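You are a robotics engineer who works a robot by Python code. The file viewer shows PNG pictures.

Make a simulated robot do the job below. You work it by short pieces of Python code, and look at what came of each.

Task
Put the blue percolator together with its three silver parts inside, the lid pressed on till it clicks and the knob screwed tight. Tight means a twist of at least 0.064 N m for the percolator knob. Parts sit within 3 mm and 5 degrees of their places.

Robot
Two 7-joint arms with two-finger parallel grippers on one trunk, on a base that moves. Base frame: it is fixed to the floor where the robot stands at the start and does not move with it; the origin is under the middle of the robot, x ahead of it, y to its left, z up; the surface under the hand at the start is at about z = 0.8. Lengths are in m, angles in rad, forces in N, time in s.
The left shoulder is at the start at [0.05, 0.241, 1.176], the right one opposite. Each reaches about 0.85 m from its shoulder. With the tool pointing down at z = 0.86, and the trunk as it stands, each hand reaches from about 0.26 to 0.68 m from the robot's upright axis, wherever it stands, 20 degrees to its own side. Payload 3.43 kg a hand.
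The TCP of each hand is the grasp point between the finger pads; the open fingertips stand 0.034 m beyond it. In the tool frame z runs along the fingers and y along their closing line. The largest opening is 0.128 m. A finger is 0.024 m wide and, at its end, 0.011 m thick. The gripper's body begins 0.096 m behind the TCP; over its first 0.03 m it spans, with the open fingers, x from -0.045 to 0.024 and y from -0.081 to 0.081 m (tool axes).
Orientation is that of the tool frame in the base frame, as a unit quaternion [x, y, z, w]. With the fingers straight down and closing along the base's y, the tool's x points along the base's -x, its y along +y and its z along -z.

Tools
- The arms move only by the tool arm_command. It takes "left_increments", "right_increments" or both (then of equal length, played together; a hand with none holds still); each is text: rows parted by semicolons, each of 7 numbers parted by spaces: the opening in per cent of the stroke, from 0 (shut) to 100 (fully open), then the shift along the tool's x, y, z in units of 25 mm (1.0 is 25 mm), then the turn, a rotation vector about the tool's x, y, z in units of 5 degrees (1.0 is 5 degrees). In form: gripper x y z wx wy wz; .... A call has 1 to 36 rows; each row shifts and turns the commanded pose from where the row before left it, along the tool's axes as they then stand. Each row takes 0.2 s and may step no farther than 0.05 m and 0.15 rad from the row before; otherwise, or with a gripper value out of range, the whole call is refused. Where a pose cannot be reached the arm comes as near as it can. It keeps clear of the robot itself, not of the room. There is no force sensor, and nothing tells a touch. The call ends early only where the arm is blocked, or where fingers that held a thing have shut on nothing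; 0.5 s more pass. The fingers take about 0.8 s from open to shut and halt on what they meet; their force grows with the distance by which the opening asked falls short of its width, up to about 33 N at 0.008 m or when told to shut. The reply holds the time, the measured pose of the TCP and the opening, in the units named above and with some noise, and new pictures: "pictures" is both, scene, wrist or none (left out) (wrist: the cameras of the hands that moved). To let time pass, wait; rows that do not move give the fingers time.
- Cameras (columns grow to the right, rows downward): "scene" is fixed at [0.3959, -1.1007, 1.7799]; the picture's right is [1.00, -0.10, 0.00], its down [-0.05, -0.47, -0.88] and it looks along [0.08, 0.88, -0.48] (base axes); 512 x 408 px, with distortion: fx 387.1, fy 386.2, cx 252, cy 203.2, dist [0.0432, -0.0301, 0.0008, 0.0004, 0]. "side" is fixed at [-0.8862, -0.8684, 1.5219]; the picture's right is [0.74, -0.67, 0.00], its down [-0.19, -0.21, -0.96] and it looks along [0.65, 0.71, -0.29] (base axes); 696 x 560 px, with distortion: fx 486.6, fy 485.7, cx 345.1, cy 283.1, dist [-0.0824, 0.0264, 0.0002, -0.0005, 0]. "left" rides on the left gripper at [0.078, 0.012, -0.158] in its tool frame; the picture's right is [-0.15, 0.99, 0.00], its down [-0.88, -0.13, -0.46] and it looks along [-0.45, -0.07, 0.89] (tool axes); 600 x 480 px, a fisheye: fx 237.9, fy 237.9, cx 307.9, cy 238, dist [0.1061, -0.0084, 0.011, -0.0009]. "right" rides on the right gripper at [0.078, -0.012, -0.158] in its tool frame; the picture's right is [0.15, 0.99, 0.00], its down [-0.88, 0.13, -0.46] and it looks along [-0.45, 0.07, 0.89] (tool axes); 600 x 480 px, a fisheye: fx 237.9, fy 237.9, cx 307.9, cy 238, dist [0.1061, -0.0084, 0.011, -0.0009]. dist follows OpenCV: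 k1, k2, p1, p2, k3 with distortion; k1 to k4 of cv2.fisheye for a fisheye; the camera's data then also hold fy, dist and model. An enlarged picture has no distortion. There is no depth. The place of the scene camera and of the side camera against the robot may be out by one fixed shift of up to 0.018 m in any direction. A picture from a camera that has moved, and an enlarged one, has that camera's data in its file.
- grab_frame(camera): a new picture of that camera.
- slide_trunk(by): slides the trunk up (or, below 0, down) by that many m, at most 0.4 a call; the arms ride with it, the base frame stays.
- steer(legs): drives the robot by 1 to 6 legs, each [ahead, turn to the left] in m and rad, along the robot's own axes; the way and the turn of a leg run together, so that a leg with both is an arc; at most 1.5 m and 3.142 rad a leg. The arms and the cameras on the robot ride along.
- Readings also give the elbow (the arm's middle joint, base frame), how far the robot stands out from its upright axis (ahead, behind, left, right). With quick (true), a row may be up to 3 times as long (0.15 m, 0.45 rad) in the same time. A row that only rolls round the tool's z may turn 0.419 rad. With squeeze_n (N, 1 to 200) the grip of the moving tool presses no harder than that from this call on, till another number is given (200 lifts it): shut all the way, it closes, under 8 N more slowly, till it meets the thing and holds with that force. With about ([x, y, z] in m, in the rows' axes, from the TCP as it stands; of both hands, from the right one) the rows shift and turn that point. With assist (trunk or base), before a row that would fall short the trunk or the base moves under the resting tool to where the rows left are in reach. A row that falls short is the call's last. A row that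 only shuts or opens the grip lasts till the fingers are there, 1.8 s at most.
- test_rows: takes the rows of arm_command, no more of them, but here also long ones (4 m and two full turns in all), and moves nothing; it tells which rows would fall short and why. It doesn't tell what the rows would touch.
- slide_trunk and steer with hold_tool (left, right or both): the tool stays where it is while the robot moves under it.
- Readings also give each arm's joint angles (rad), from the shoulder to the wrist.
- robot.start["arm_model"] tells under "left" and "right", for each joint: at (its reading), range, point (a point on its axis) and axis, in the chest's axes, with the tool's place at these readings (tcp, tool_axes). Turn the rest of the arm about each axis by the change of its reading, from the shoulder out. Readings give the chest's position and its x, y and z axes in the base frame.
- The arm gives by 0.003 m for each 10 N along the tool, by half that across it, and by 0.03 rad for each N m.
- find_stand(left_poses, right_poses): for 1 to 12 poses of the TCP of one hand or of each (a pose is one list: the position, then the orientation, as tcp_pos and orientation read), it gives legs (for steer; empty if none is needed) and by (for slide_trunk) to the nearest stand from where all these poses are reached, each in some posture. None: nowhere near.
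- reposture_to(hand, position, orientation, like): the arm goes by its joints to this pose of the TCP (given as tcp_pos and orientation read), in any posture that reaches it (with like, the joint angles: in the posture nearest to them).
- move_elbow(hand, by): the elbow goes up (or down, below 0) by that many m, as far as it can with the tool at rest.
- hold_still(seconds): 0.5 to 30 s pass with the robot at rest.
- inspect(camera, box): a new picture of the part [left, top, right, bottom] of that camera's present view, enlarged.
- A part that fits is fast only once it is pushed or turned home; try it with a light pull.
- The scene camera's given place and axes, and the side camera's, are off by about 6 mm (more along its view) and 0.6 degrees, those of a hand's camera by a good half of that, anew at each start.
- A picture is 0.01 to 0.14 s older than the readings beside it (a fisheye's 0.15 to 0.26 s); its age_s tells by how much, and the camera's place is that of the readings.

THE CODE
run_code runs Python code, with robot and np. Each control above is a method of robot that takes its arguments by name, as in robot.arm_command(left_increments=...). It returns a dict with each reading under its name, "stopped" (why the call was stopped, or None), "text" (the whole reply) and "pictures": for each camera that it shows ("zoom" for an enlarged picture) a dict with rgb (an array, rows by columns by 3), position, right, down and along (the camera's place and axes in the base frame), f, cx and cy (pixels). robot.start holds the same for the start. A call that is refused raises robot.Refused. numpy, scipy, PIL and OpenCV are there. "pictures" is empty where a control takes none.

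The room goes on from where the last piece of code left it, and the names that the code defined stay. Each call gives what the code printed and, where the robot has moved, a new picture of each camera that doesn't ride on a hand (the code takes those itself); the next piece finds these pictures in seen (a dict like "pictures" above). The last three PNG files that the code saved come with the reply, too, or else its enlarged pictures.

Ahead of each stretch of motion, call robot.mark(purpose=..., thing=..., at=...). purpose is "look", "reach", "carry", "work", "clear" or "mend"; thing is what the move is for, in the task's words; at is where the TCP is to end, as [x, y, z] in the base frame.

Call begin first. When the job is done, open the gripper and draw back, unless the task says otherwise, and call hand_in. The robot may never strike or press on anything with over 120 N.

Request:
begin()

```text
The code runs in /workdir/runs/start0.
t: 0.0
left_tcp_pos: [0.3721, -0.0216, 1.2123]
left_orientation: [0.0, 1.0, 0.0, 0.001]
left_grip_width: 0.128
left_joint angles: [2.208, 0.113, -1.48, 1.372, 2.178, -1.827, 1.368]
left_elbow: [0.2982, 0.2568, 1.3638]
right_tcp_pos: [0.3825, -0.3201, 1.1321]
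right_orientation: [-0.001, 1.0, 0.0, 0.0]
right_grip_width: 0.128
right_joint angles: [-0.229, 2.335, 0.447, 1.883, -0.827, 1.457, -2.608]
right_elbow: [0.1192, -0.4599, 1.3872]
trunk travel left (down, up): [-0.347, 0.054]
robot x, y, heading: [-0.0002, -0.0022, 0.004]
stands out: [0.43, 0.28, 0.316, 0.533]
chest position: [0.0, -0.0004, 1.1764]
chest axes: [[1.0, 0.0, 0.0], [0.0, 1.0, 0.0], [0.0, 0.0, 1.0]]
at 0 s; pictures: scene, side
```

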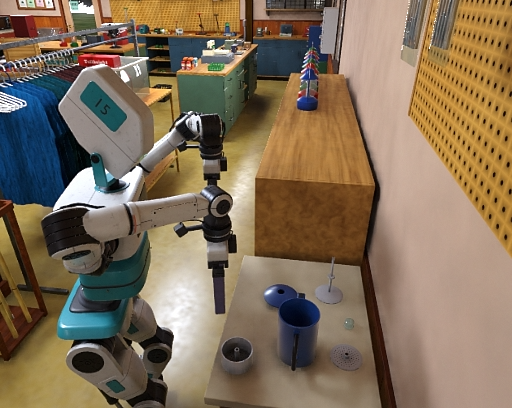

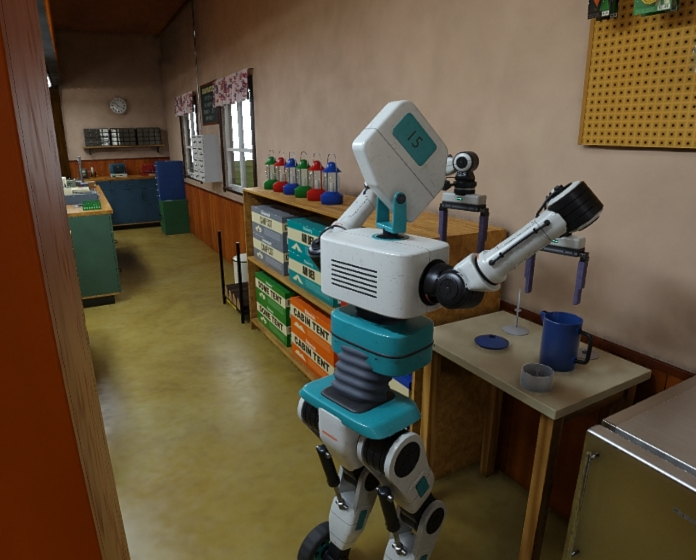

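```python
from PIL import Image
import cv2, json
def save(p,name):
    Image.fromarray(np.asarray(p['rgb']).astype(np.uint8)).save(name)
print(robot.start.keys())
print(json.dumps(robot.start['arm_model'],default=str))
r=robot.inspect(camera='scene',box=[205,240,385,390]); z1=r['pictures']['zoom']; save(z1,'z1.png'); print({k:v for k,v in z1.items() if k!='rgb'}, z1['rgb'].shape)
r=robot.inspect(camera='side',box=[455,275,625,410]); z2=r['pictures']['zoom']; save(z2,'z2.png'); print({k:v for k,v in z2.items() if k!='rgb'}, z2['rgb'].shape)
print(r['text'])
```

```text
dict_keys(['stopped', 'text', 't', 'left_tcp_pos', 'left_orientation', 'left_grip_width', 'left_joint angles', 'left_elbow', 'right_tcp_pos', 'right_orientation', 'right_grip_width', 'right_joint angles', 'right_elbow', 'trunk travel left (down, up)', 'robot x, y, heading', 'stands out', 'chest position', 'chest axes', 'pictures', 'arm_model'])
{"left": {"at": [2.20854, 0.11414, -1.48056, 1.37183, 2.17835, -1.82771, 1.36834], "range": [[-1.15192, 2.96706], [-0.40143, 2.56563], [-2.56563, 2.56563], [0.03491, 2.51327], [-2.86234, 2.86234], [-2.00713, 2.00713], [-3.00197, 3.00197]], "point": [[0.05, 0.1767, 0.0], [0.05, 0.2411, 0.0], [0.1242, 0.2517, 0.055], [0.2982, 0.2567, 0.1862], [0.3324, 0.1718, 0.2216], [0.3721, -0.0214, 0.2735], [0.3721, -0.0214, 0.2185]], "axis": [[0.0, -1.0, 0.0], [-0.5954, 0.0, 0.8035], [-0.7982, -0.1139, -0.5915], [0.6012, -0.0896, -0.7941], [-0.1945, 0.9474, -0.2542], [-0.9796, -0.2011, 0.0], [0.0, 0.0, 1.0]], "slides": [false, false, false, false, false, false, false], "tcp": [0.3721, -0.0214, 0.0375], "tool_axes": [[-1.0, 0.0, 0.0], [0.0, 1.0, 0.0], [0.0, 0.0, -1.0]]}, "right": {"at": [-0.22846, 2.3356, 0.44628, 1.88234, -0.82764, 1.45805, -2.60735], "range": [[-1.15192, 2.96706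], [-0.40143, 2.56563], [-2.56563, 2.56563], [0.03491, 2.51327], [-2.86234, 2.86234], [-2.00713, 2.00713], [-3.00197, 3.00197]], "point": [[0.05, -0.1768, 0.0], [0.05, -0.2412, 0.0], [0.0646, -0.3082, 0.0627], [0.1176, -0.4588, 0.2111], [0.2085, -0.4222, 0.2137], [0.383, -0.319, 0.1908], [0.383, -0.319, 0.1358]], "axis": [[0.0, -1.0, 0.0], [-0.974, 0.0, 0.2264], [0.1568, -0.7215, 0.6745], [-0.2731, 0.6246, 0.7316], [0.8553, 0.5057, -0.1124], [-0.5089, 0.8608, 0.0], [0.0001, 0.0001, -1.0]], "slides": [false, false, false, false, false, false, false], "tcp": [0.383, -0.319, -0.0452], "tool_axes": [[-1.0, 0.0002, -0.0001], [0.0002, 1.0, 0.0001], [0.0001, 0.0001, -1.0]]}}
{'position': array([ 0.3959, -1.1007,  1.7799]), 'right': array([ 0.9954, -0.0958,  0.    ]), 'down': array([-0.0456, -0.4737, -0.8795]), 'along': array([ 0.0843,  0.8755, -0.4758]), 'f': 1065.9, 'cx': 138.5, 'cy': -101.1, 'age_s': 0.032} (410, 512, 3)
{'position': array([-0.8862, -0.8684,  1.5219]), 'right': array([ 0.7385, -0.6742,  0.    ]), 'down': array([-0.1943, -0.2129, -0.9576]), 'along': array([ 0.6456,  0.7072, -0.2882]), 'f': 1897.9, 'cx': -430.7, 'cy': 41.5, 'age_s': 0.048} (562, 696, 3)
3.90 times; it has an f, cx and cy of its own
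at 0 s; pictures: z1.png, z2.png
```

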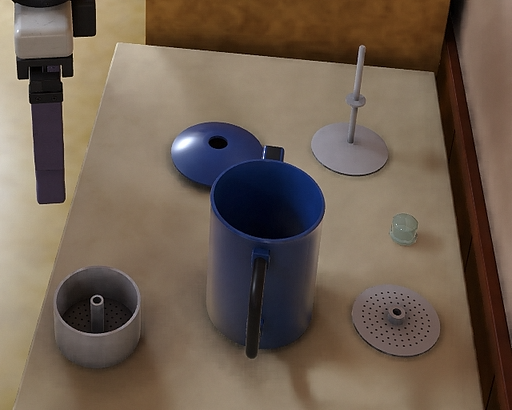

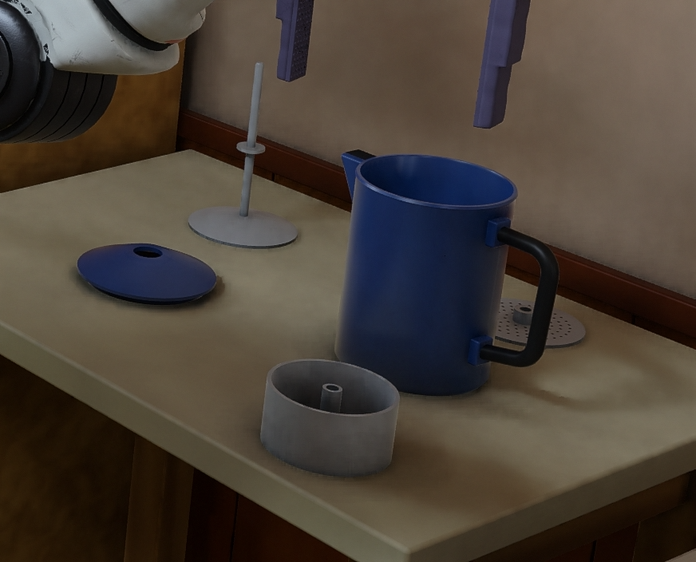

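```python
r=robot.grab_frame(camera='left'); L0=r['pictures']['left']; save(L0,'l0.png'); print({k:v for k,v in L0.items() if k!='rgb'})
r=robot.grab_frame(camera='right'); R0=r['pictures']['right']; save(R0,'r0.png'); print({k:v for k,v in R0.items() if k!='rgb'})
print(r['text'])
```

```text
{'position': array([ 0.2926, -0.0105,  1.3731]), 'right': array([ 1.462e-01,  9.892e-01, -4.000e-04]), 'down': array([ 0.8802, -0.1298,  0.4564]), 'along': array([ 0.4515, -0.0671, -0.8897]), 'f': 237.9, 'cx': 307.9, 'cy': 238.0, 'fy': 237.9, 'dist': array([ 0.1061, -0.0084,  0.011 , -0.0009]), 'model': 'fisheye', 'age_s': 0.206}
{'position': array([ 0.3054, -0.3301,  1.2892]), 'right': array([-0.146 ,  0.9893, -0.0016]), 'down': array([0.8801, 0.1306, 0.4563]), 'along': array([ 0.4517,  0.0653, -0.8898]), 'f': 237.9, 'cx': 307.9, 'cy': 238.0, 'fy': 237.9, 'dist': array([ 0.1061, -0.0084,  0.011 , -0.0009]), 'model': 'fisheye', 'age_s': 0.187}
taken
at 0 s; pictures: l0.png, r0.png
```

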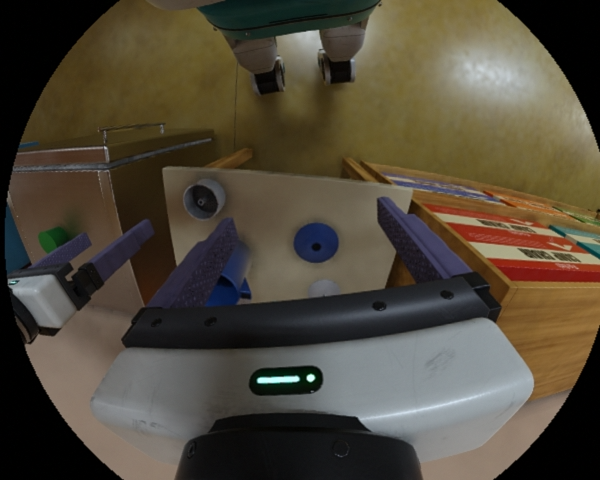

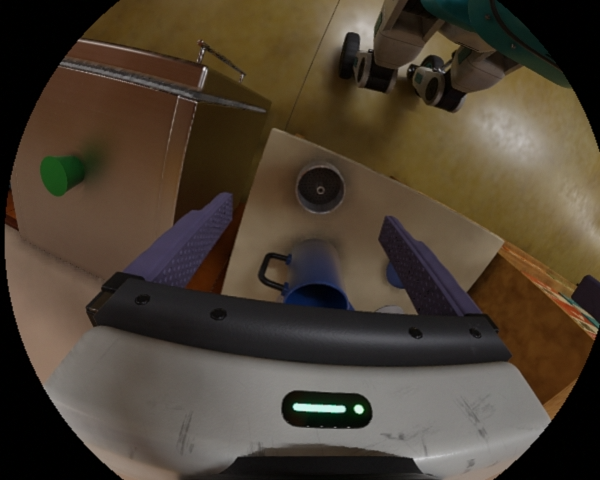

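```python
Z={}
def zoom(cam,box,name):
    r=robot.inspect(camera=cam,box=box); p=r['pictures']['zoom']; Z[name]=p; save(p,name+'.png'); return p
zoom('scene',[295,250,380,318],'s_stem')
zoom('scene',[310,308,395,376],'s_knob')
zoom('scene',[250,275,335,343],'s_lid')
```

```text
at 0 s; pictures: s_stem.png, s_knob.png, s_lid.png
```

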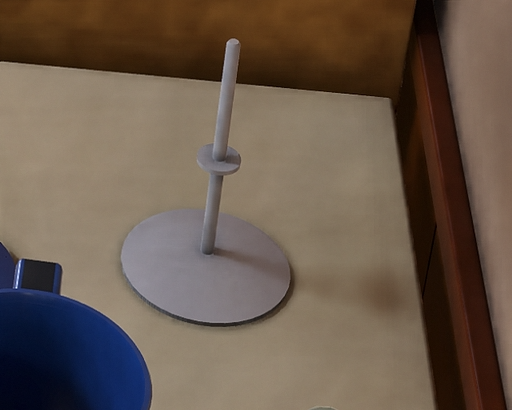

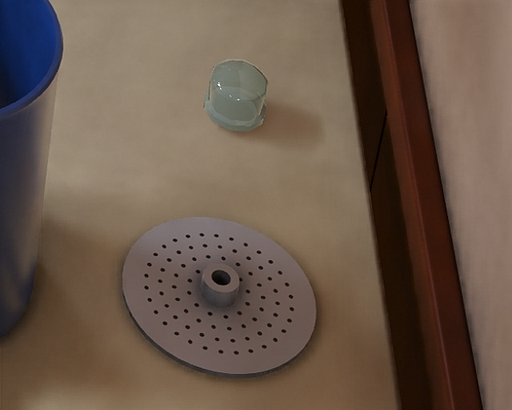

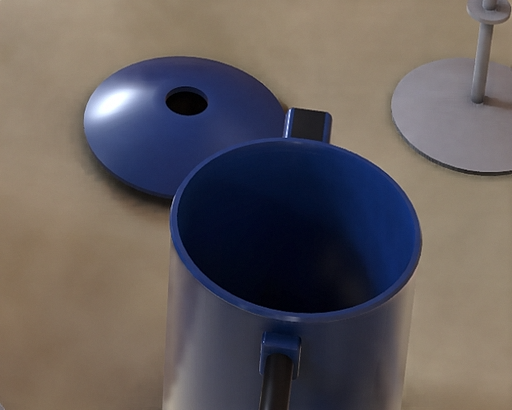

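```python
zoom('side',[460,280,560,360],'d_stem')
zoom('side',[510,305,620,393],'d_pot')
zoom('scene',[205,315,290,383],'s_bask')
```

```text
at 0 s; pictures: d_stem.png, d_pot.png, s_bask.png
```

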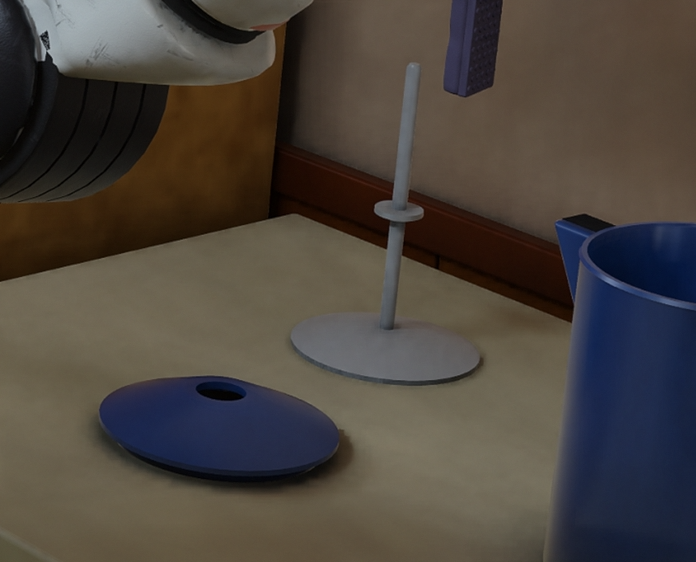

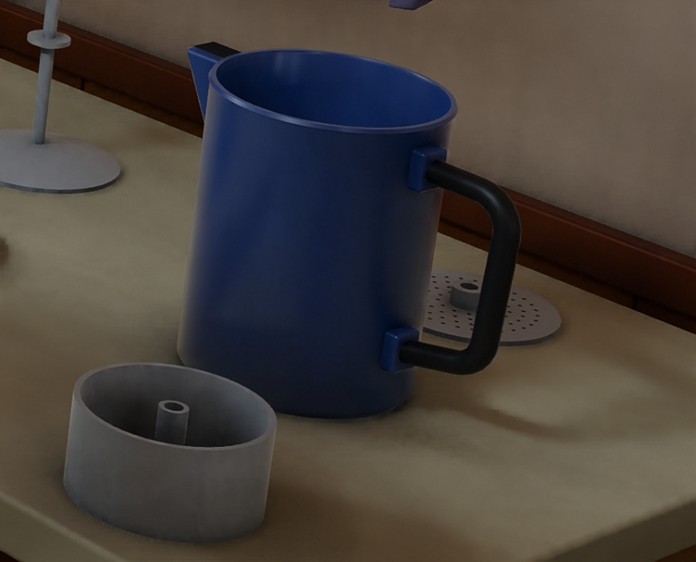

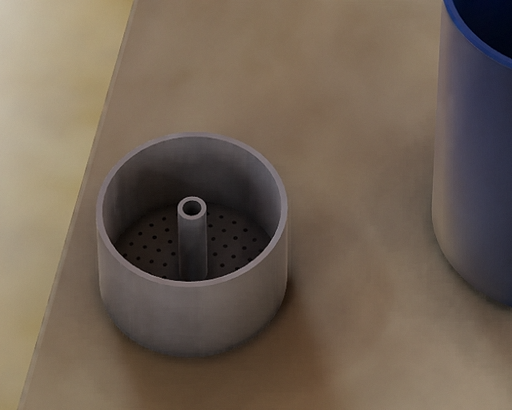

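```python
from scipy.spatial.transform import Rotation as Rot
from scipy.optimize import least_squares
def Rm(p): return np.array([p['right'],p['down'],p['along']],float).T
def ray(p,u,v):
    if p.get('model')=='fisheye':
        K=np.array([[p['f'],0,p['cx']],[0,p['fy'],p['cy']],[0,0,1.]])
        x,y=cv2.fisheye.undistortPoints(np.array([[[u,v]]],float),K,np.array(p['dist'],float))[0,0]
    elif 'dist' in p:
        K=np.array([[p['f'],0,p['cx']],[0,p['fy'],p['cy']],[0,0,1.]])
        x,y=cv2.undistortPoints(np.array([[[u,v]]],float),K,np.array(p['dist'],float))[0,0]
    else:
        x=(u-p['cx'])/p['f']; y=(v-p['cy'])/p['f']
    d=Rm(p)@np.array([x,y,1.]); return np.array(p['position'],float), d/np.linalg.norm(d)
def proj(p,P):
    P=np.atleast_2d(np.array(P,float)); c=(P-p['position'])@np.linalg.inv(Rm(p)).T
    if p.get('model')=='fisheye':
        r=np.hypot(c[:,0],c[:,1]); th=np.arctan2(r,c[:,2]); k=p['dist']
        td=th*(1+k[0]*th**2+k[1]*th**4+k[2]*th**6+k[3]*th**8)
        return np.c_[p['cx']+p['f']*td*c[:,0]/r,p['cy']+p['fy']*td*c[:,1]/r]
    if 'dist' in p:
        K=np.array([[p['f'],0,p['cx']],[0,p['fy'],p['cy']],[0,0,1.]])
        return cv2.projectPoints(c,np.zeros(3),np.zeros(3),K,np.array(p['dist'],float))[0][:,0]
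    return np.c_[p['cx']+p['f']*c[:,0]/c[:,2],p['cy']+p['f']*c[:,1]/c[:,2]]
def tri(obs):
    A=np.zeros((3,3));b=np.zeros(3);rs=[]
    for p,u,v in obs:
        o,d=ray(p,u,v);M=np.eye(3)-np.outer(d,d);A+=M;b+=M@o;rs.append((o,M))
    X=np.linalg.solve(A,b); return X,[round(float(np.linalg.norm(M@(X-o))),4) for o,M in rs]
def onz(p,u,v,z):
    o,d=ray(p,u,v); return o+d*(z-o[2])/d[2]
np.set_printoptions(precision=4,suppress=True)
print('stem top',tri([(Z['s_stem'],233,42),(Z['d_stem'],413,65)]))
print('stem collar',tri([(Z['s_stem'],219,158),(Z['d_stem'],399,208)]))
print('stem root',tri([(Z['s_stem'],208,250),(Z['d_stem'],387,327)]))
print('lid hole',tri([(Z['s_lid'],186.5,101),(Z['d_stem'],221.5,390.5)]))
print('basket tube',tri([(Z['s_bask'],192,207),(Z['d_pot'],174,407),(R0,320,189.5),(L0,200,201)]))
print('basket tube',tri([(Z['s_bask'],192,207),(Z['d_pot'],174,407)]),tri([(R0,320,189.5),(L0,200,201)]))
print('spreader hub',tri([(Z['s_knob'],220.5,277),(Z['d_pot'],469,286)]))
print('pot rim',tri([(Z['s_lid'],296,227),(Z['d_pot'],333,89)]))
zoom('right',[280,150,380,230],'r_bask')
zoom('left',[270,210,380,298],'l_lid')
zoom('left',[160,165,260,245],'l_bask')
```

```text
stem top (array([ 0.7851, -0.0273,  0.9713]), [0.0028, 0.0028])
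stem collar (array([ 0.7848, -0.0285,  0.8869]), [0.0027, 0.0027])
stem root (array([ 0.7851, -0.0287,  0.815 ]), [0.0022, 0.0022])
lid hole (array([ 0.6043, -0.0302,  0.829 ]), [0.0012, 0.0012])
basket tube (array([ 0.4246, -0.2922,  0.8508]), [0.0041, 0.0025, 0.0028, 0.0036])
basket tube (array([ 0.4287, -0.2926,  0.8508]), [0.0, 0.0]) (array([ 0.4211, -0.2906,  0.8534]), [0.0008, 0.0008])
spreader hub (array([ 0.7594, -0.3089,  0.8173]), [0.0021, 0.0021])
pot rim (array([ 0.6124, -0.2766,  0.9662]), [0.0023, 0.0023])
at 0 s; pictures: r_bask.png, l_lid.png, l_bask.png
```

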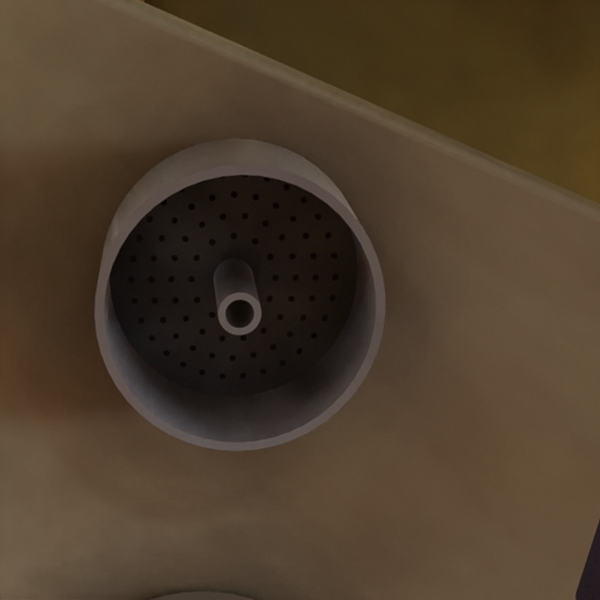

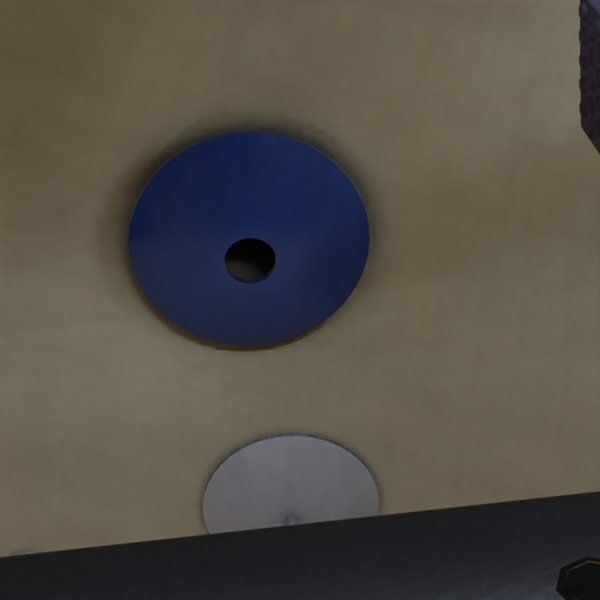

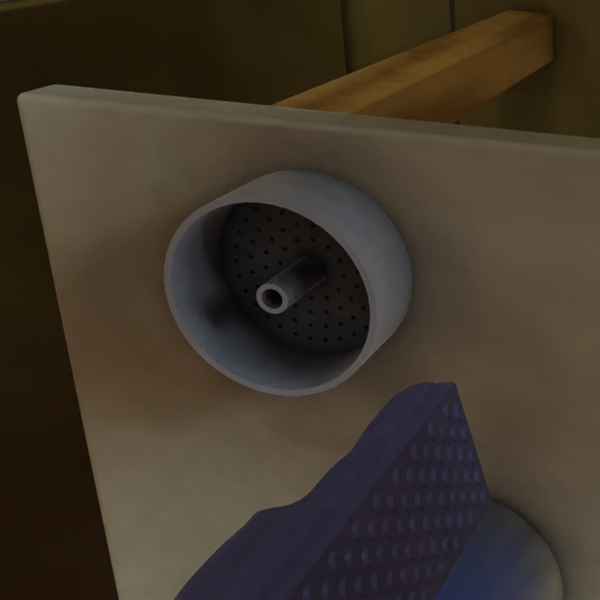

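```python
S0=robot.start['pictures']['scene']; D0=robot.start['pictures']['side']
print({k:v for k,v in S0.items() if k!='rgb'})
for n,(u,v) in dict(nl=(244,256),fl=(360,265),nr=(205,398)).items(): print(n,onz(S0,u,v,0.8))
print('side corners',onz(D0,555,411,0.8),onz(D0,651,371,0.8),onz(D0,502,310,0.8))
print('R0 corner',onz(R0,273,128,0.8),onz(R0,503,239,0.8))
print('L0 corner',onz(L0,163,168,0.8),onz(L0,413,190,0.8))
print('cabinet corner',tri([(S0,256,179),(L0,514,283)]))
print('wheels',tri([(L0,268,80),(R0,372,70)]),tri([(L0,338,70),(R0,440,88)]))
print('knob',onz(Z['s_knob'],236,115,0.805))
for nm,p,pts,z in [('potrim',Z['s_lid'],[(171,215),(422,243),(290,137),(303,321)],0.966),
                   ('lid',Z['s_lid'],[(84,120),(287,112),(180,56),(165,196)],0.812),
                   ('stembase',Z['s_stem'],[(122,258),(291,278),(190,209),(220,323)],0.803),
                   ('spreader',Z['s_knob'],[(123,278),(316,312),(200,217),(240,374)],0.803),
                   ('basket',Z['s_bask'],[(97,212),(288,208),(193,132),(190,287)],0.853)]:
    print(nm,[onz(p,u,v,z)[:2] for u,v in pts])
zoom('scene',[333,310,365,336],'s_knob2')
zoom('scene',[40,250,240,408],'s_base')
zoom('side',[270,330,560,560],'d_base')
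```

```text
{'position': array([ 0.3959, -1.1007,  1.7799]), 'right': array([ 0.9954, -0.0958,  0.    ]), 'down': array([-0.0456, -0.4737, -0.8795]), 'along': array([ 0.0843,  0.8755, -0.4758]), 'f': 387.1, 'cx': 252.0, 'cy': 203.2, 'fy': 386.2, 'dist': array([ 0.0432, -0.0301,  0.0008,  0.0004,  0.    ]), 'model': 'radial', 'age_s': 0.032}
nl [0.4905 0.2358 0.8   ]
fl [0.9583 0.1301 0.8   ]
nr [ 0.3335 -0.4039  0.8   ]
side corners [ 0.3294 -0.4013  0.8   ] [ 0.7968 -0.5146  0.8   ] [0.9626 0.1371 0.8   ]
R0 corner [ 0.3248 -0.3969  0.8   ] [0.4782 0.236  0.8   ]
L0 corner [ 0.3268 -0.3956  0.8   ] [0.4853 0.2349 0.8   ]
cabinet corner (array([0.5444, 0.2852, 1.1326]), [0.0024, 0.0024])
wheels (array([ 0.0948, -0.1382,  0.3869]), [0.0115, 0.0115]) (array([0.0937, 0.1282, 0.3858]), [0.015, 0.015])
knob [ 0.8057 -0.1959  0.805 ]
potrim [array([ 0.5535, -0.2659]), array([ 0.6697, -0.2957]), array([ 0.6217, -0.2175]), array([ 0.6032, -0.3385])]
lid [array([ 0.5433, -0.0238]), array([ 0.667 , -0.0285]), array([0.6105, 0.0288]), array([ 0.5822, -0.0924])]
stembase [array([ 0.7346, -0.0208]), array([ 0.8329, -0.0482]), array([0.7884, 0.02  ]), array([ 0.7791, -0.0822])]
spreader [array([ 0.7146, -0.2958]), array([ 0.8054, -0.3255]), array([ 0.7655, -0.2613]), array([ 0.7559, -0.3574])]
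basket [array([ 0.3822, -0.2931]), array([ 0.4755, -0.2996]), array([ 0.4321, -0.2473]), array([ 0.4248, -0.3413])]
at 0 s; pictures: s_knob2.png, s_base.png, d_base.png
```

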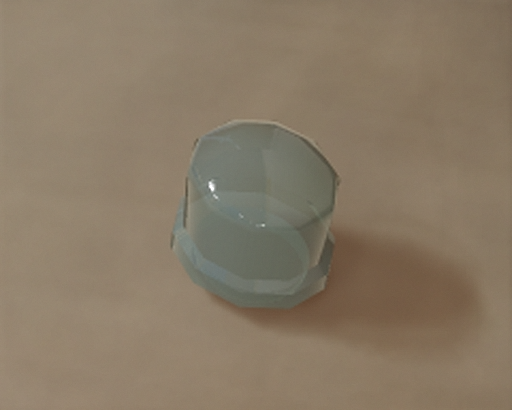

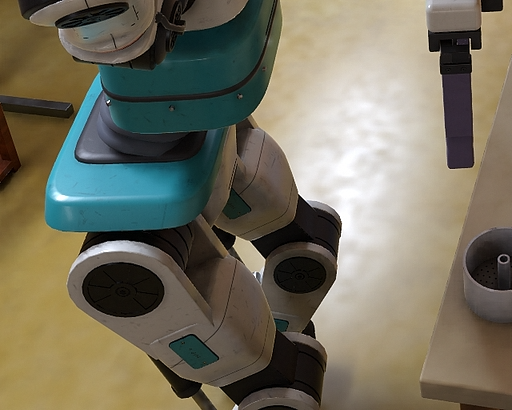

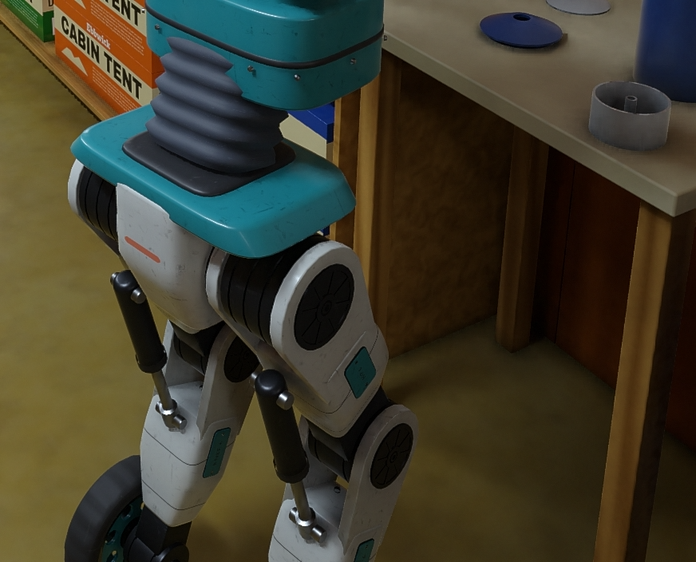

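```python
import time
t0=time.time()
for i in range(5):
    r=robot.grab_frame(camera='left'); p=r['pictures']['left']; print(p['position'],p['along'],p['right'],list(r.keys()))
print(time.time()-t0)
for n in ['l_lid','l_bask','r_bask']: print({k:v for k,v in Z[n].items() if k!='rgb'})
def Rdown(yaw): return Rot.from_euler('z',yaw)*Rot.from_quat([0,1,0,0])
def pose(p,yaw): return [float(x) for x in list(p)+list(Rdown(yaw).as_quat())]
y=-0.3
r=robot.find_stand(left_poses=[pose([0.785,-0.028,0.96],y),pose([0.785,-0.028,1.12],y),pose([0.61,-0.277,1.18],y),pose([0.604,-0.03,0.836],y),pose([0.806,-0.196,0.84],y),pose([0.61,-0.277,1.0],y)],
  right_poses=[pose([0.423,-0.291,0.86],y),pose([0.61,-0.277,1.08],y),pose([0.76,-0.309,0.838],y),pose([0.76,-0.309,1.05],y)])
print(r['text'])
r=robot.test_rows(left_increments="30 -4 0 4 0 0 0")
print(r)
```

```text
[ 0.2926 -0.0105  1.3731] [ 0.4515 -0.0671 -0.8897] [ 0.1462  0.9892 -0.0004] ['stopped', 'text', 'taken', 'pictures']
[ 0.2926 -0.0105  1.3731] [ 0.4515 -0.0671 -0.8897] [ 0.1462  0.9892 -0.0004] ['stopped', 'text', 'taken', 'pictures']
[ 0.2926 -0.0105  1.3731] [ 0.4515 -0.0671 -0.8897] [ 0.1462  0.9892 -0.0004] ['stopped', 'text', 'taken', 'pictures']
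[ 0.2926 -0.0105  1.3731] [ 0.4515 -0.0671 -0.8897] [ 0.1462  0.9892 -0.0004] ['stopped', 'text', 'taken', 'pictures']
[ 0.2926 -0.0105  1.3731] [ 0.4515 -0.0671 -0.8897] [ 0.1462  0.9892 -0.0004] ['stopped', 'text', 'taken', 'pictures']
4.210214614868164
{'position': array([ 0.2926, -0.0105,  1.3731]), 'right': array([ 0.1462,  0.9892, -0.0004]), 'down': array([ 0.8802, -0.1298,  0.4564]), 'along': array([ 0.4515, -0.0671, -0.8897]), 'f': 1257.2, 'cx': 204.5, 'cy': 211.4, 'age_s': 0.206}
{'position': array([ 0.2926, -0.0105,  1.3731]), 'right': array([ 0.1462,  0.9892, -0.0004]), 'down': array([ 0.8802, -0.1298,  0.4564]), 'along': array([ 0.4515, -0.0671, -0.8897]), 'f': 1208.7, 'cx': 845.7, 'cy': 489.0, 'age_s': 0.206}
{'position': array([ 0.3054, -0.3301,  1.2892]), 'right': array([-0.146 ,  0.9893, -0.0016]), 'down': array([0.8801, 0.1306, 0.4563]), 'along': array([ 0.4517,  0.0653, -0.8898]), 'f': 1359.4, 'cx': 165.1, 'cy': 588.1, 'age_s': 0.187}
legs: None
by: None
{'stopped': None, 'text': 'every row is in reach', 'every row is in reach': '', 'pictures': {}}
at 0 s; pictures: scene, side
```

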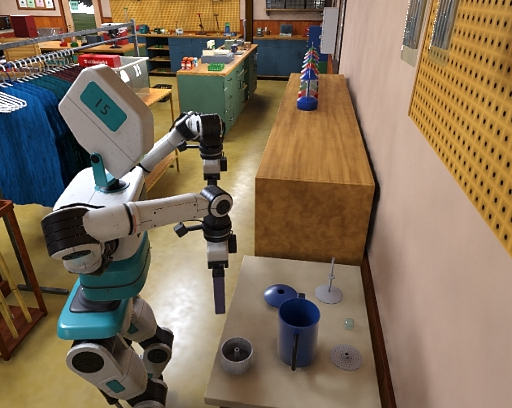

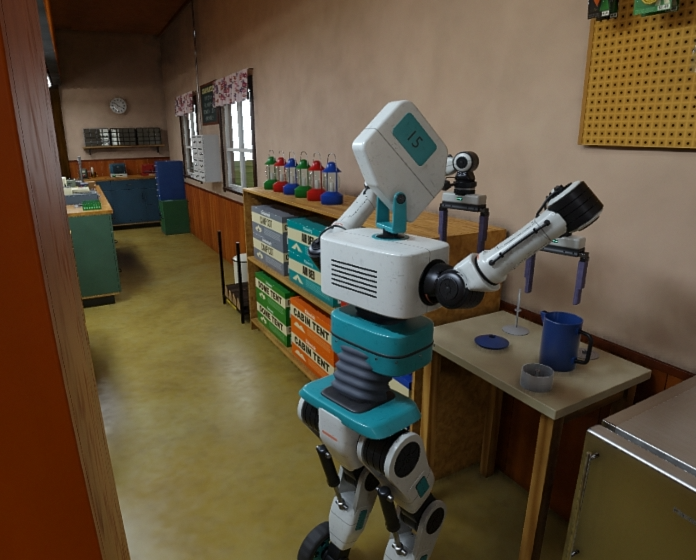

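```python
AM=robot.start['arm_model']
def fk_chest(h,q,full=False):
    m=AM[h]; R=np.eye(3); t=np.zeros(3); pts=[]; axs=[]
    for i in range(7):
        a=np.array(m['axis'][i]); a=a/np.linalg.norm(a); p=np.array(m['point'][i])
        pts.append(R@p+t); axs.append(R@a)
        Ri=Rot.from_rotvec(a*(q[i]-m['at'][i])).as_matrix()
        t=R@(p-Ri@p)+t; R=R@Ri
    P=R@np.array(m['tcp'])+t; Rt=R@np.array(m['tool_axes']).T
    return (P,Rt,np.array(pts),np.array(axs)) if full else (P,Rt)
for h in ['left','right']:
    q=np.array(AM[h]['at'])
    for q4 in [0.035,0.3,0.5,0.7,1.0,2.5]:
        q[3]=q4; _,_,pts,_=fk_chest(h,q,True); print(h,q4,np.linalg.norm(pts[5]-pts[1]))
def reach(st,h,p):
    x,y,th,dz=st; s=np.array([x,y,1.1764+dz])+Rot.from_euler('z',th).apply([0.05,0.241 if h=='left' else -0.241,0])
    return np.linalg.norm(np.array(p)+[0,0,0.236]-s)
P=dict(stem=[0.785,-0.028,0.96],stemup=[0.72,-0.12,1.16],potup=[0.61,-0.277,1.17],lid=[0.604,-0.03,0.836],knob=[0.806,-0.196,0.84],pot=[0.61,-0.277,1.02],bask=[0.423,-0.291,0.86],spr=[0.76,-0.309,0.838])
for st in [(0.19,-0.05,-0.25,0),(0.19,-0.08,-0.3,0),(0.19,-0.12,-0.25,0),(0.19,-0.15,-0.25,0),(0.19,-0.05,-0.5,0),(0.21,-0.06,-0.5,0.0)]:
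    print(st)
    for h in ['left','right']: print('  ',h,{k:round(float(reach(st,h,p)),3) for k,p in P.items()})
print(robot.find_stand(left_poses=[pose([0.785,-0.028,0.96],y),pose([0.61,-0.277,1.16],y),pose([0.604,-0.03,0.836],y),pose([0.61,-0.277,1.0],y)])['text'])
print(robot.find_stand(right_poses=[pose([0.423,-0.291,0.86],y),pose([0.61,-0.277,1.08],y),pose([0.76,-0.309,0.838],y),pose([0.806,-0.196,0.84],y)])['text'])
```

```text
left 0.035 0.6106723184754416
left 0.3 0.6091908242117151
left 0.5 0.6009947281310944
left 0.7 0.5867954061597861
left 1.0 0.5545670914812961
left 2.5 0.23049403223124285
right 0.035 0.6105668818077581
right 0.3 0.6090922727366298
right 0.5 0.6009025222348261
right 0.7 0.5867104648731584
right 1.0 0.5544946086713877
right 2.5 0.23050133433441583
(0.19, -0.05, -0.25, 0)
   left {'stem': 0.526, 'stemup': 0.558, 'potup': 0.592, 'lid': 0.381, 'knob': 0.635, 'pot': 0.552, 'bask': 0.485, 'spr': 0.674}
   right {'stem': 0.663, 'stemup': 0.61, 'potup': 0.489, 'lid': 0.512, 'knob': 0.643, 'pot': 0.439, 'bask': 0.257, 'spr': 0.59}
(0.19, -0.08, -0.3, 0)
   left {'stem': 0.504, 'stemup': 0.531, 'potup': 0.56, 'lid': 0.354, 'knob': 0.606, 'pot': 0.517, 'bask': 0.449, 'spr': 0.641}
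   right {'stem': 0.686, 'stemup': 0.63, 'potup': 0.502, 'lid': 0.538, 'knob': 0.66, 'pot': 0.453, 'bask': 0.271, 'spr': 0.602}
(0.19, -0.12, -0.25, 0)
   left {'stem': 0.504, 'stemup': 0.525, 'potup': 0.541, 'lid': 0.349, 'knob': 0.597, 'pot': 0.497, 'bask': 0.419, 'spr': 0.626}
   right {'stem': 0.694, 'stemup': 0.634, 'potup': 0.497, 'lid': 0.552, 'knob': 0.657, 'pot': 0.447, 'bask': 0.268, 'spr': 0.593}
(0.19, -0.15, -0.25, 0)
   left {'stem': 0.497, 'stemup': 0.513, 'potup': 0.521, 'lid': 0.339, 'knob': 0.583, 'pot': 0.474, 'bask': 0.391, 'spr': 0.607}
   right {'stem': 0.709, 'stemup': 0.646, 'potup': 0.503, 'lid': 0.571, 'knob': 0.666, 'pot': 0.454, 'bask': 0.278, 'spr': 0.596}
(0.19, -0.05, -0.5, 0)
   left {'stem': 0.466, 'stemup': 0.502, 'potup': 0.541, 'lid': 0.322, 'knob': 0.574, 'pot': 0.496, 'bask': 0.442, 'spr': 0.615}
   right {'stem': 0.715, 'stemup': 0.662, 'potup': 0.543, 'lid': 0.559, 'knob': 0.701, 'pot': 0.498, 'bask': 0.315, 'spr': 0.65}
(0.21, -0.06, -0.5, 0.0)
   left {'stem': 0.444, 'stemup': 0.482, 'potup': 0.524, 'lid': 0.301, 'knob': 0.553, 'pot': 0.477, 'bask': 0.43, 'spr': 0.595}
   right {'stem': 0.7, 'stemup': 0.646, 'potup': 0.525, 'lid': 0.546, 'knob': 0.682, 'pot': 0.479, 'bask': 0.296, 'spr': 0.63}
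legs: [[0.0, -0.321], [0.2372, 0.0], [0.0, -0.202]]
by: 0.0
legs: [[0.0, 0.464], [0.1677, 0.0], [0.0, 0.059]]
by: 0.0
at 0 s; pictures: scene, side
```

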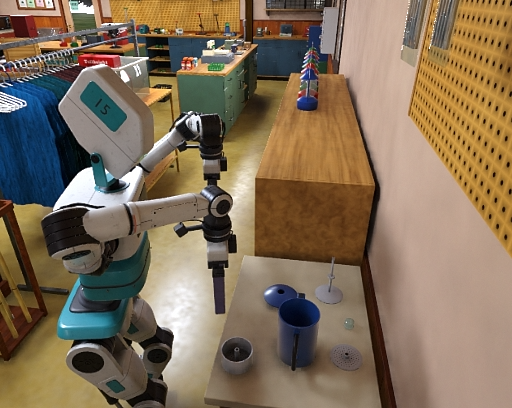

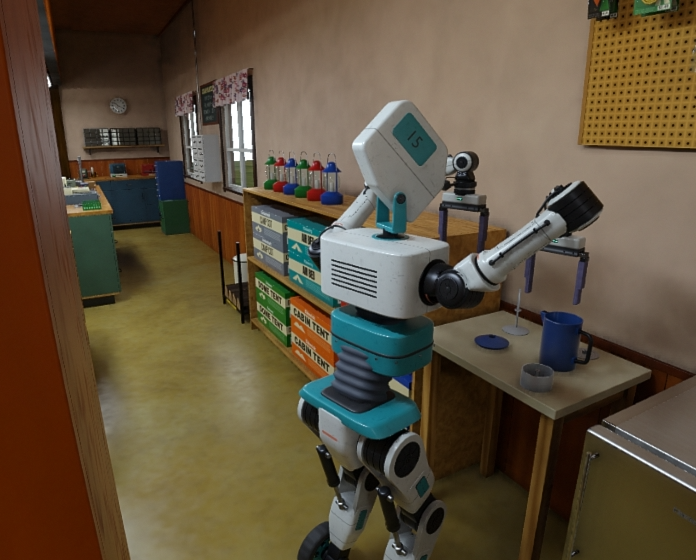

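```python
print(tri([(Z['d_base'],352,212),(Z['s_base'],190,226)]), tri([(Z['d_base'],243,256),(Z['s_base'],50,228)]))
for z in [0.8,0.9,1.0]: print(z,onz(L0,295,33,z),onz(L0,230,40,z),onz(R0,500,52,z))
def ik(h,P,R,q0,elb=None,w=0.02):
    rg=np.array(AM[h]['range'])
    def f(q):
        p,r,pts,_=fk_chest(h,q,True)
        e=list(p-P)+list(0.3*Rot.from_matrix(r@R.T).as_rotvec())
        e+=list(0.002*((q-rg.mean(1))/(rg[:,1]-rg[:,0])*2)**3)
        return e
    s=least_squares(f,np.clip(q0,rg[:,0]+1e-3,rg[:,1]-1e-3),bounds=(rg[:,0],rg[:,1]))
    return s.x,np.linalg.norm(s.fun[:6])
def seq(st,h,poses,q=None):
    x,y,th,dz=st; Rc=Rot.from_euler('z',th); c=np.array([x,y,1.1764+dz])
    q=np.array(AM[h]['at']) if q is None else np.array(q)
    for n,p,yaw in poses:
        Rw=Rdown(yaw) if np.isscalar(yaw) else yaw
        q,e=ik(h,Rc.inv().apply(np.array(p)-c),(Rc.inv()*Rw).as_matrix(),q)
        el=Rc.apply(fk_chest(h,q,True)[2][3])+c
        print('  ',h,n,np.round(q,2),round(e,4),'elbow',np.round(el,3),round(reach(st,h,p),3))
for st in [(0.205,-0.12,-0.3,0),(0.215,-0.09,-0.35,0)]:
    print(st,'edge dist',0.413-(0.971*st[0]-0.239*st[1]))
    seq(st,'left',[(k,P[k],-0.5) for k in ['stem','stemup','potup','pot','lid','pot','knob','pot']])
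    seq(st,'right',[(k,P[k],0.0) for k in ['bask','pot','spr','pot']])
```

```text
(array([ 0.0376, -0.1543,  0.7897]), [0.0029, 0.0029]) (array([-0.1332, -0.1469,  0.802 ]), [0.0012, 0.0012])
0.8 [ 0.0924 -0.0091  0.8   ] [ 0.0776 -0.1511  0.8   ] [0.0624 0.0393 0.8   ]
0.9 [ 0.1274 -0.0093  0.9   ] [ 0.1151 -0.1265  0.9   ] [ 0.1121 -0.0362  0.9   ]
1.0 [ 0.1623 -0.0096  1.    ] [ 0.1526 -0.102   1.    ] [ 0.1617 -0.1117  1.    ]
(0.205, -0.12, -0.3, 0) edge dist 0.185265
   left stem [ 1.7   0.76 -1.7   1.48  1.67 -1.54  0.51] 0.0 elbow [0.609 0.216 1.204] 0.478
   left stemup [ 2.16  0.47 -1.77  1.35  2.06 -1.76  0.67] 0.0 elbow [0.589 0.143 1.331] 0.501
   left potup [ 2.15  0.05 -1.63  1.22  2.13 -1.74  1.  ] 0.0 elbow [0.572 0.015 1.345] 0.523
   left pot [ 1.87  0.12 -1.68  1.49  1.87 -1.52  1.14] 0.0 elbow [0.613 0.024 1.265] 0.476
   left lid [ 1.31  0.93 -1.65  2.16  1.28 -1.42  1.05] 0.0 elbow [0.579 0.265 1.123] 0.324
   left pot [ 1.87  0.12 -1.68  1.49  1.87 -1.52  1.14] 0.0 elbow [0.613 0.024 1.265] 0.476
   left knob [ 1.38  0.18 -1.54  0.85  1.43 -1.44  0.48] 0.0 elbow [0.624 0.04  1.118] 0.572
   left pot [ 1.87  0.12 -1.68  1.49  1.87 -1.52  1.14] 0.0 elbow [0.613 0.024 1.265] 0.476
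   right bask [-1.15  2.57  0.88  2.45 -1.7   0.94 -1.65] 0.041 elbow [ 0.375 -0.588  1.274] 0.265
   right pot [-1.15  2.57  1.35  1.91 -1.25  1.33 -2.16] 0.0691 elbow [ 0.374 -0.584  1.282] 0.445
   right spr [-1.15  2.57  0.87  1.77 -1.31  0.78 -2.42] 0.1807 elbow [ 0.375 -0.588  1.274] 0.59
   right pot [-1.15  2.57  1.35  1.91 -1.25  1.33 -2.16] 0.0691 elbow [ 0.374 -0.584  1.282] 0.445
(0.215, -0.09, -0.35, 0) edge dist 0.182725
   left stem [ 1.71  0.78 -1.71  1.55  1.67 -1.53  0.61] 0.0 elbow [0.633 0.231 1.205] 0.465
   left stemup [ 2.16  0.47 -1.77  1.38  2.07 -1.75  0.75] 0.0 elbow [0.611 0.153 1.332] 0.496
   left potup [ 2.14  0.02 -1.63  1.18  2.12 -1.74  1.04] 0.0 elbow [0.585 0.016 1.344] 0.529
   left pot [ 1.86  0.08 -1.68  1.45  1.87 -1.53  1.19] 0.0 elbow [0.627 0.023 1.263] 0.484
   left lid [ 1.32  0.9  -1.67  2.18  1.27 -1.42  1.17] 0.0 elbow [0.613 0.266 1.123] 0.317
   left pot [ 1.86  0.08 -1.68  1.45  1.87 -1.53  1.19] 0.0 elbow [0.627 0.023 1.263] 0.484
   left knob [ 1.38  0.19 -1.55  0.89  1.44 -1.44  0.56] 0.0 elbow [0.642 0.053 1.118] 0.568
   left pot [ 1.86  0.08 -1.68  1.45  1.87 -1.53  1.19] 0.0 elbow [0.627 0.023 1.263] 0.484
   right bask [-1.15  2.57  0.85  2.44 -1.71  0.95 -1.71] 0.0274 elbow [ 0.361 -0.566  1.273] 0.26
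   right pot [-1.15  2.57  1.34  1.9  -1.25  1.34 -2.22] 0.0623 elbow [ 0.361 -0.562  1.282] 0.442
   right spr [-1.15  2.57  0.87  1.77 -1.31  0.78 -2.48] 0.1798 elbow [ 0.361 -0.566  1.274] 0.59
   right pot [-1.15  2.57  1.34  1.9  -1.25  1.34 -2.22] 0.0623 elbow [ 0.361 -0.562  1.282] 0.442
at 0 s; pictures: none, as the robot has not moved
```

```python
print('wheel front',onz(R0,345,78,0.15),onz(R0,352,32,0.15))
print('table leg',onz(L0,250,150,0.0),onz(L0,347,159,0.0))
qr0=np.array(AM['right']['at'])
st=(0.203,-0.125,-0.26,0)
for yaw in [0.0,0.5,1.0]:
    q,e=ik('right',np.array([0.423,-0.291,1.07-1.1764]),Rdown(yaw).as_matrix(),np.array([1.7,0.9,-1.6,1.9,-1.3,1.5,-2.0]))
    print('yaw',yaw,q,e,fk_chest('right',q,True)[2][3])
    for s in np.linspace(0,1,6):
        p,r=fk_chest('right',qr0+(q-qr0)*s); print('    ',p+[0,0,1.1764],r[:,2])
    seq((0,0,0,0),'right',[('bask',P['bask'],yaw)],q)
    seq(st,'right',[(k,P[k],yaw) for k in ['pot','spr','lid','bask']],q)
```

```text
wheel front [ 0.0843 -0.201   0.15  ] [-0.1218 -0.2046  0.15  ]
table leg [ 0.3869 -0.3568  0.    ] [0.5216 0.1802 0.    ]
yaw 0.0 [ 2.0647  1.0241 -1.7725  1.8544 -1.2647  1.714  -2.315 ] 1.0569589601866633e-05 [ 0.2084 -0.4958  0.0808]
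     [ 0.383  -0.319   1.1312] [ 0.0001  0.0001 -1.    ]
     [ 0.3521 -0.416   1.128 ] [ 0.1047  0.1437 -0.9841]
     [ 0.3441 -0.427   1.08  ] [ 0.1273  0.3362 -0.9331]
     [ 0.3696 -0.3739  1.0439] [ 0.0538  0.4398 -0.8965]
     [ 0.3992 -0.3108  1.0419] [-0.034   0.3344 -0.9418]
     [ 0.423 -0.291  1.07 ] [ 0.  0. -1.]
   right bask [ 1.43  1.06 -1.66  1.91 -1.71  1.4  -2.28] 0.0 elbow [ 0.216 -0.502  1.151] 0.385
   right pot [ 1.92  0.34 -1.75  1.67 -1.24  1.48 -2.11] 0.0 elbow [ 0.44  -0.524  1.277] 0.438
   right spr [ 1.42 -0.   -1.67  0.74 -1.6   1.39 -2.65] 0.0 elbow [ 0.49  -0.43   1.128] 0.583
   right lid [ 1.26 -0.4  -1.59  1.06 -1.87  1.52 -1.93] 0.0005 elbow [ 0.481 -0.304  1.092] 0.547
   right bask [ 1.54  0.56 -1.88  2.39 -1.84  1.37 -1.53] 0.0 elbow [ 0.414 -0.584  1.161] 0.26
yaw 0.5 [ 2.0228  1.0279 -1.7194  1.8545 -1.28    1.7358 -2.8082] 1.755874768376421e-05 [ 0.2105 -0.4964  0.0747]
     [ 0.383  -0.319   1.1312] [ 0.0001  0.0001 -1.    ]
     [ 0.3522 -0.4156  1.1284] [ 0.1016  0.1383 -0.9852]
     [ 0.3434 -0.4282  1.0811] [ 0.1231  0.3252 -0.9376]
     [ 0.3681 -0.3776  1.0446] [ 0.0524  0.4274 -0.9026]
     [ 0.3984 -0.3147  1.0421] [-0.0329  0.3266 -0.9446]
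     [ 0.423 -0.291  1.07 ] [ 0.  0. -1.]
   right bask [ 1.46  1.06 -1.7   1.91 -1.7   1.38 -2.78] 0.0 elbow [ 0.217 -0.502  1.155] 0.385
   right pot [ 1.88  0.34 -1.7   1.67 -1.28  1.52 -2.6 ] 0.0 elbow [ 0.443 -0.527  1.266] 0.438
   right spr [ 1.46  0.07 -1.76  0.93 -1.57  1.33 -3.  ] 0.0192 elbow [ 0.487 -0.452  1.14 ] 0.583
   right lid [ 1.27 -0.4  -1.59  1.06 -1.86  1.52 -2.43] 0.0005 elbow [ 0.481 -0.304  1.093] 0.547
   right bask [ 1.56  0.55 -1.9   2.39 -1.83  1.35 -2.03] 0.0 elbow [ 0.416 -0.583  1.167] 0.26
yaw 1.0 [ 1.5416  0.9529 -1.0952  1.9771 -1.4408  2.0071 -3.002 ] 0.04767262396854644 [ 0.2442 -0.4836  0.0036]
     [ 0.383  -0.319   1.1312] [ 0.0001  0.0001 -1.    ]
     [ 0.349  -0.4028  1.1256] [ 0.0527  0.0966 -0.9939]
     [ 0.3326 -0.4191  1.0842] [ 0.047   0.2289 -0.9723]
     [ 0.3467 -0.3818  1.0486] [-0.0063  0.2984 -0.9544]
     [ 0.3748 -0.3203  1.0433] [-0.0484  0.2176 -0.9748]
     [ 0.4013 -0.2639  1.0696] [ 0.0256 -0.0336 -0.9991]
   right bask [ 2.1   0.79 -2.57  2.03 -1.58  0.9  -3.  ] 0.0365 elbow [ 0.254 -0.453  1.276] 0.385
   right pot [ 1.55  0.32 -1.29  1.7  -1.57  1.85 -3.  ] 0.0091 elbow [ 0.459 -0.524  1.175] 0.438
   right spr [ 1.68  0.13 -2.1   1.36 -1.57  1.04 -3.  ] 0.0905 elbow [ 0.482 -0.472  1.199] 0.583
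   right lid [ 1.27 -0.4  -1.6   1.06 -1.86  1.52 -2.93] 0.0005 elbow [ 0.481 -0.304  1.094] 0.547
   right bask [ 1.61  0.53 -1.96  2.39 -1.82  1.3  -2.52] 0.0 elbow [ 0.42  -0.579  1.181] 0.26
at 0 s; pictures: none, as the robot has not moved
```

```python
LOG=[]
CMD={'left':(np.array([0.3721,-0.0214,1.2139]),Rdown(0)),'right':(np.array([0.383,-0.319,1.1312]),Rdown(0))}
GR={'left':100.,'right':100.}
def report(r):
    LOG.append((dict(CMD),{k:v for k,v in r.items() if k!='pictures'}))
    print('t',r.get('t'),'stopped',r['stopped'],'chest',r.get('chest position'),'base',r.get('robot x, y, heading'))
    for h in ['left','right']:
        if h+'_tcp_pos' in r:
            p=np.array(r[h+'_tcp_pos']); R=Rot.from_quat(r[h+'_orientation'])
            print(' ',h,p,'err mm',np.round((p-CMD[h][0])*1e3,1),'rot mrad',np.round((R*CMD[h][1].inv()).as_rotvec()*1e3,1),'grip',r[h+'_grip_width'],'q',r[h+'_joint angles'],'elbow',r[h+'_elbow'])
robot.mark(purpose='reach',thing='silver basket',at=[0.422,-0.291,0.858])
tp=np.array([0.422,-0.291,1.05])
r=robot.reposture_to(hand='right',position=list(map(float,tp)),orientation=[0,1,0,0],like=[2.0,1.03,-1.76,1.87,-1.3,1.68,-2.31])
CMD['right']=(tp,Rdown(0)); report(r); print(r['text'])
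R1=robot.grab_frame(camera='right')['pictures']['right']; save(R1,'r1.png')
```

```text
t 4.7 stopped None chest [0.0001, -0.0004, 1.1761] base [-0.0002, -0.0022, 0.004]
  left [ 0.3721 -0.0216  1.2124] err mm [ 0.  -0.2 -1.5] rot mrad [ 0. -2.  0.] grip 0.128 q [2.21, 0.113, -1.482, 1.37, 2.18, -1.827, 1.367] elbow [0.2982, 0.2568, 1.3638]
  right [ 0.4221 -0.2901  1.0494] err mm [ 0.1  0.9 -0.6] rot mrad [0. 4. 4.] grip 0.128 q [1.944, 1.044, -1.677, 1.881, -1.323, 1.723, -2.3] elbow [0.2094, -0.5009, 1.2369]
t: 4.7
left_tcp_pos: [0.3721, -0.0216, 1.2124]
left_orientation: [0.0, 1.0, 0.0, 0.001]
left_grip_width: 0.128
left_joint angles: [2.21, 0.113, -1.482, 1.37, 2.18, -1.827, 1.367]
left_elbow: [0.2982, 0.2568, 1.3638]
right_tcp_pos: [0.4221, -0.2901, 1.0494]
right_orientation: [-0.002, 1.0, 0.0, -0.002]
right_grip_width: 0.128
right_joint angles: [1.944, 1.044, -1.677, 1.881, -1.323, 1.723, -2.3]
right_elbow: [0.2094, -0.5009, 1.2369]
trunk travel left (down, up): [-0.347, 0.054]
robot x, y, heading: [-0.0002, -0.0022, 0.004]
stands out: [0.471, 0.28, 0.316, 0.564]
chest position: [0.0001, -0.0004, 1.1761]
chest axes: [[1.0, 0.0, -0.0001], [0.0, 1.0, 0.0], [0.0001, 0.0, 1.0]]
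at 5 s; pictures: scene, side, r1.png
```

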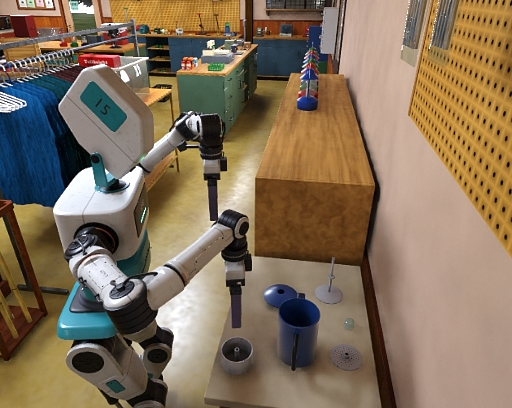

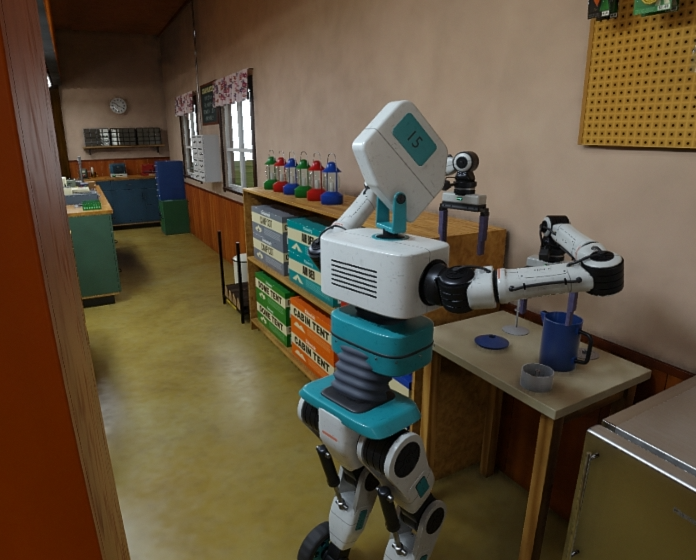

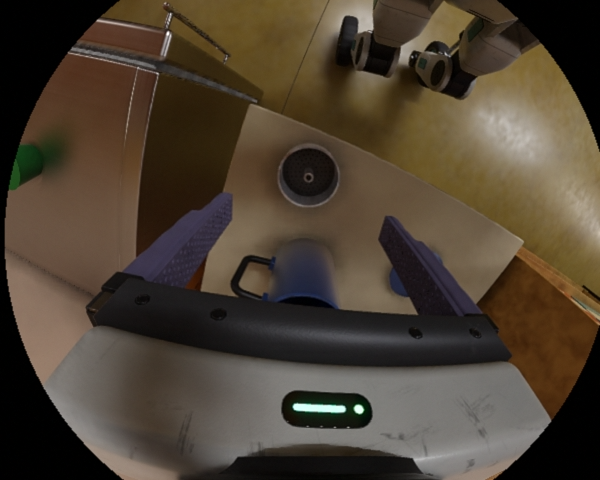

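```python
def zat(cam,u,v,s,name):
    W,H={'scene':(512,408),'side':(696,560)}.get(cam,(600,480))
    sy=s*0.8 if cam in('scene','side') else s
    l=min(max(u-s/2,0),W-s); t=min(max(v-sy/2,0),H-sy)
    return zoom(cam,[int(round(l)),int(round(t)),int(round(l+s)),int(round(t+sy))],name)
zat('left',228,228,70,'l_f0a'); zat('left',386,208,70,'l_f0b')
zat('right',222,205,70,'r_f0a'); zat('right',392,228,70,'r_f0b')
zat('right',309,176,90,'r1_bask')
print({k:v for k,v in Z['r1_bask'].items() if k!='rgb'})
```

```text
{'position': array([ 0.3451, -0.3021,  1.2095]), 'right': array([-0.1482,  0.989 ,  0.0005]), 'down': array([0.8823, 0.132 , 0.4517]), 'along': array([ 0.4467,  0.0674, -0.8921]), 'f': 1481.6, 'cx': 292.4, 'cy': 705.5, 'age_s': 0.18}
at 5 s; pictures: r_f0a.png, r_f0b.png, r1_bask.png
```

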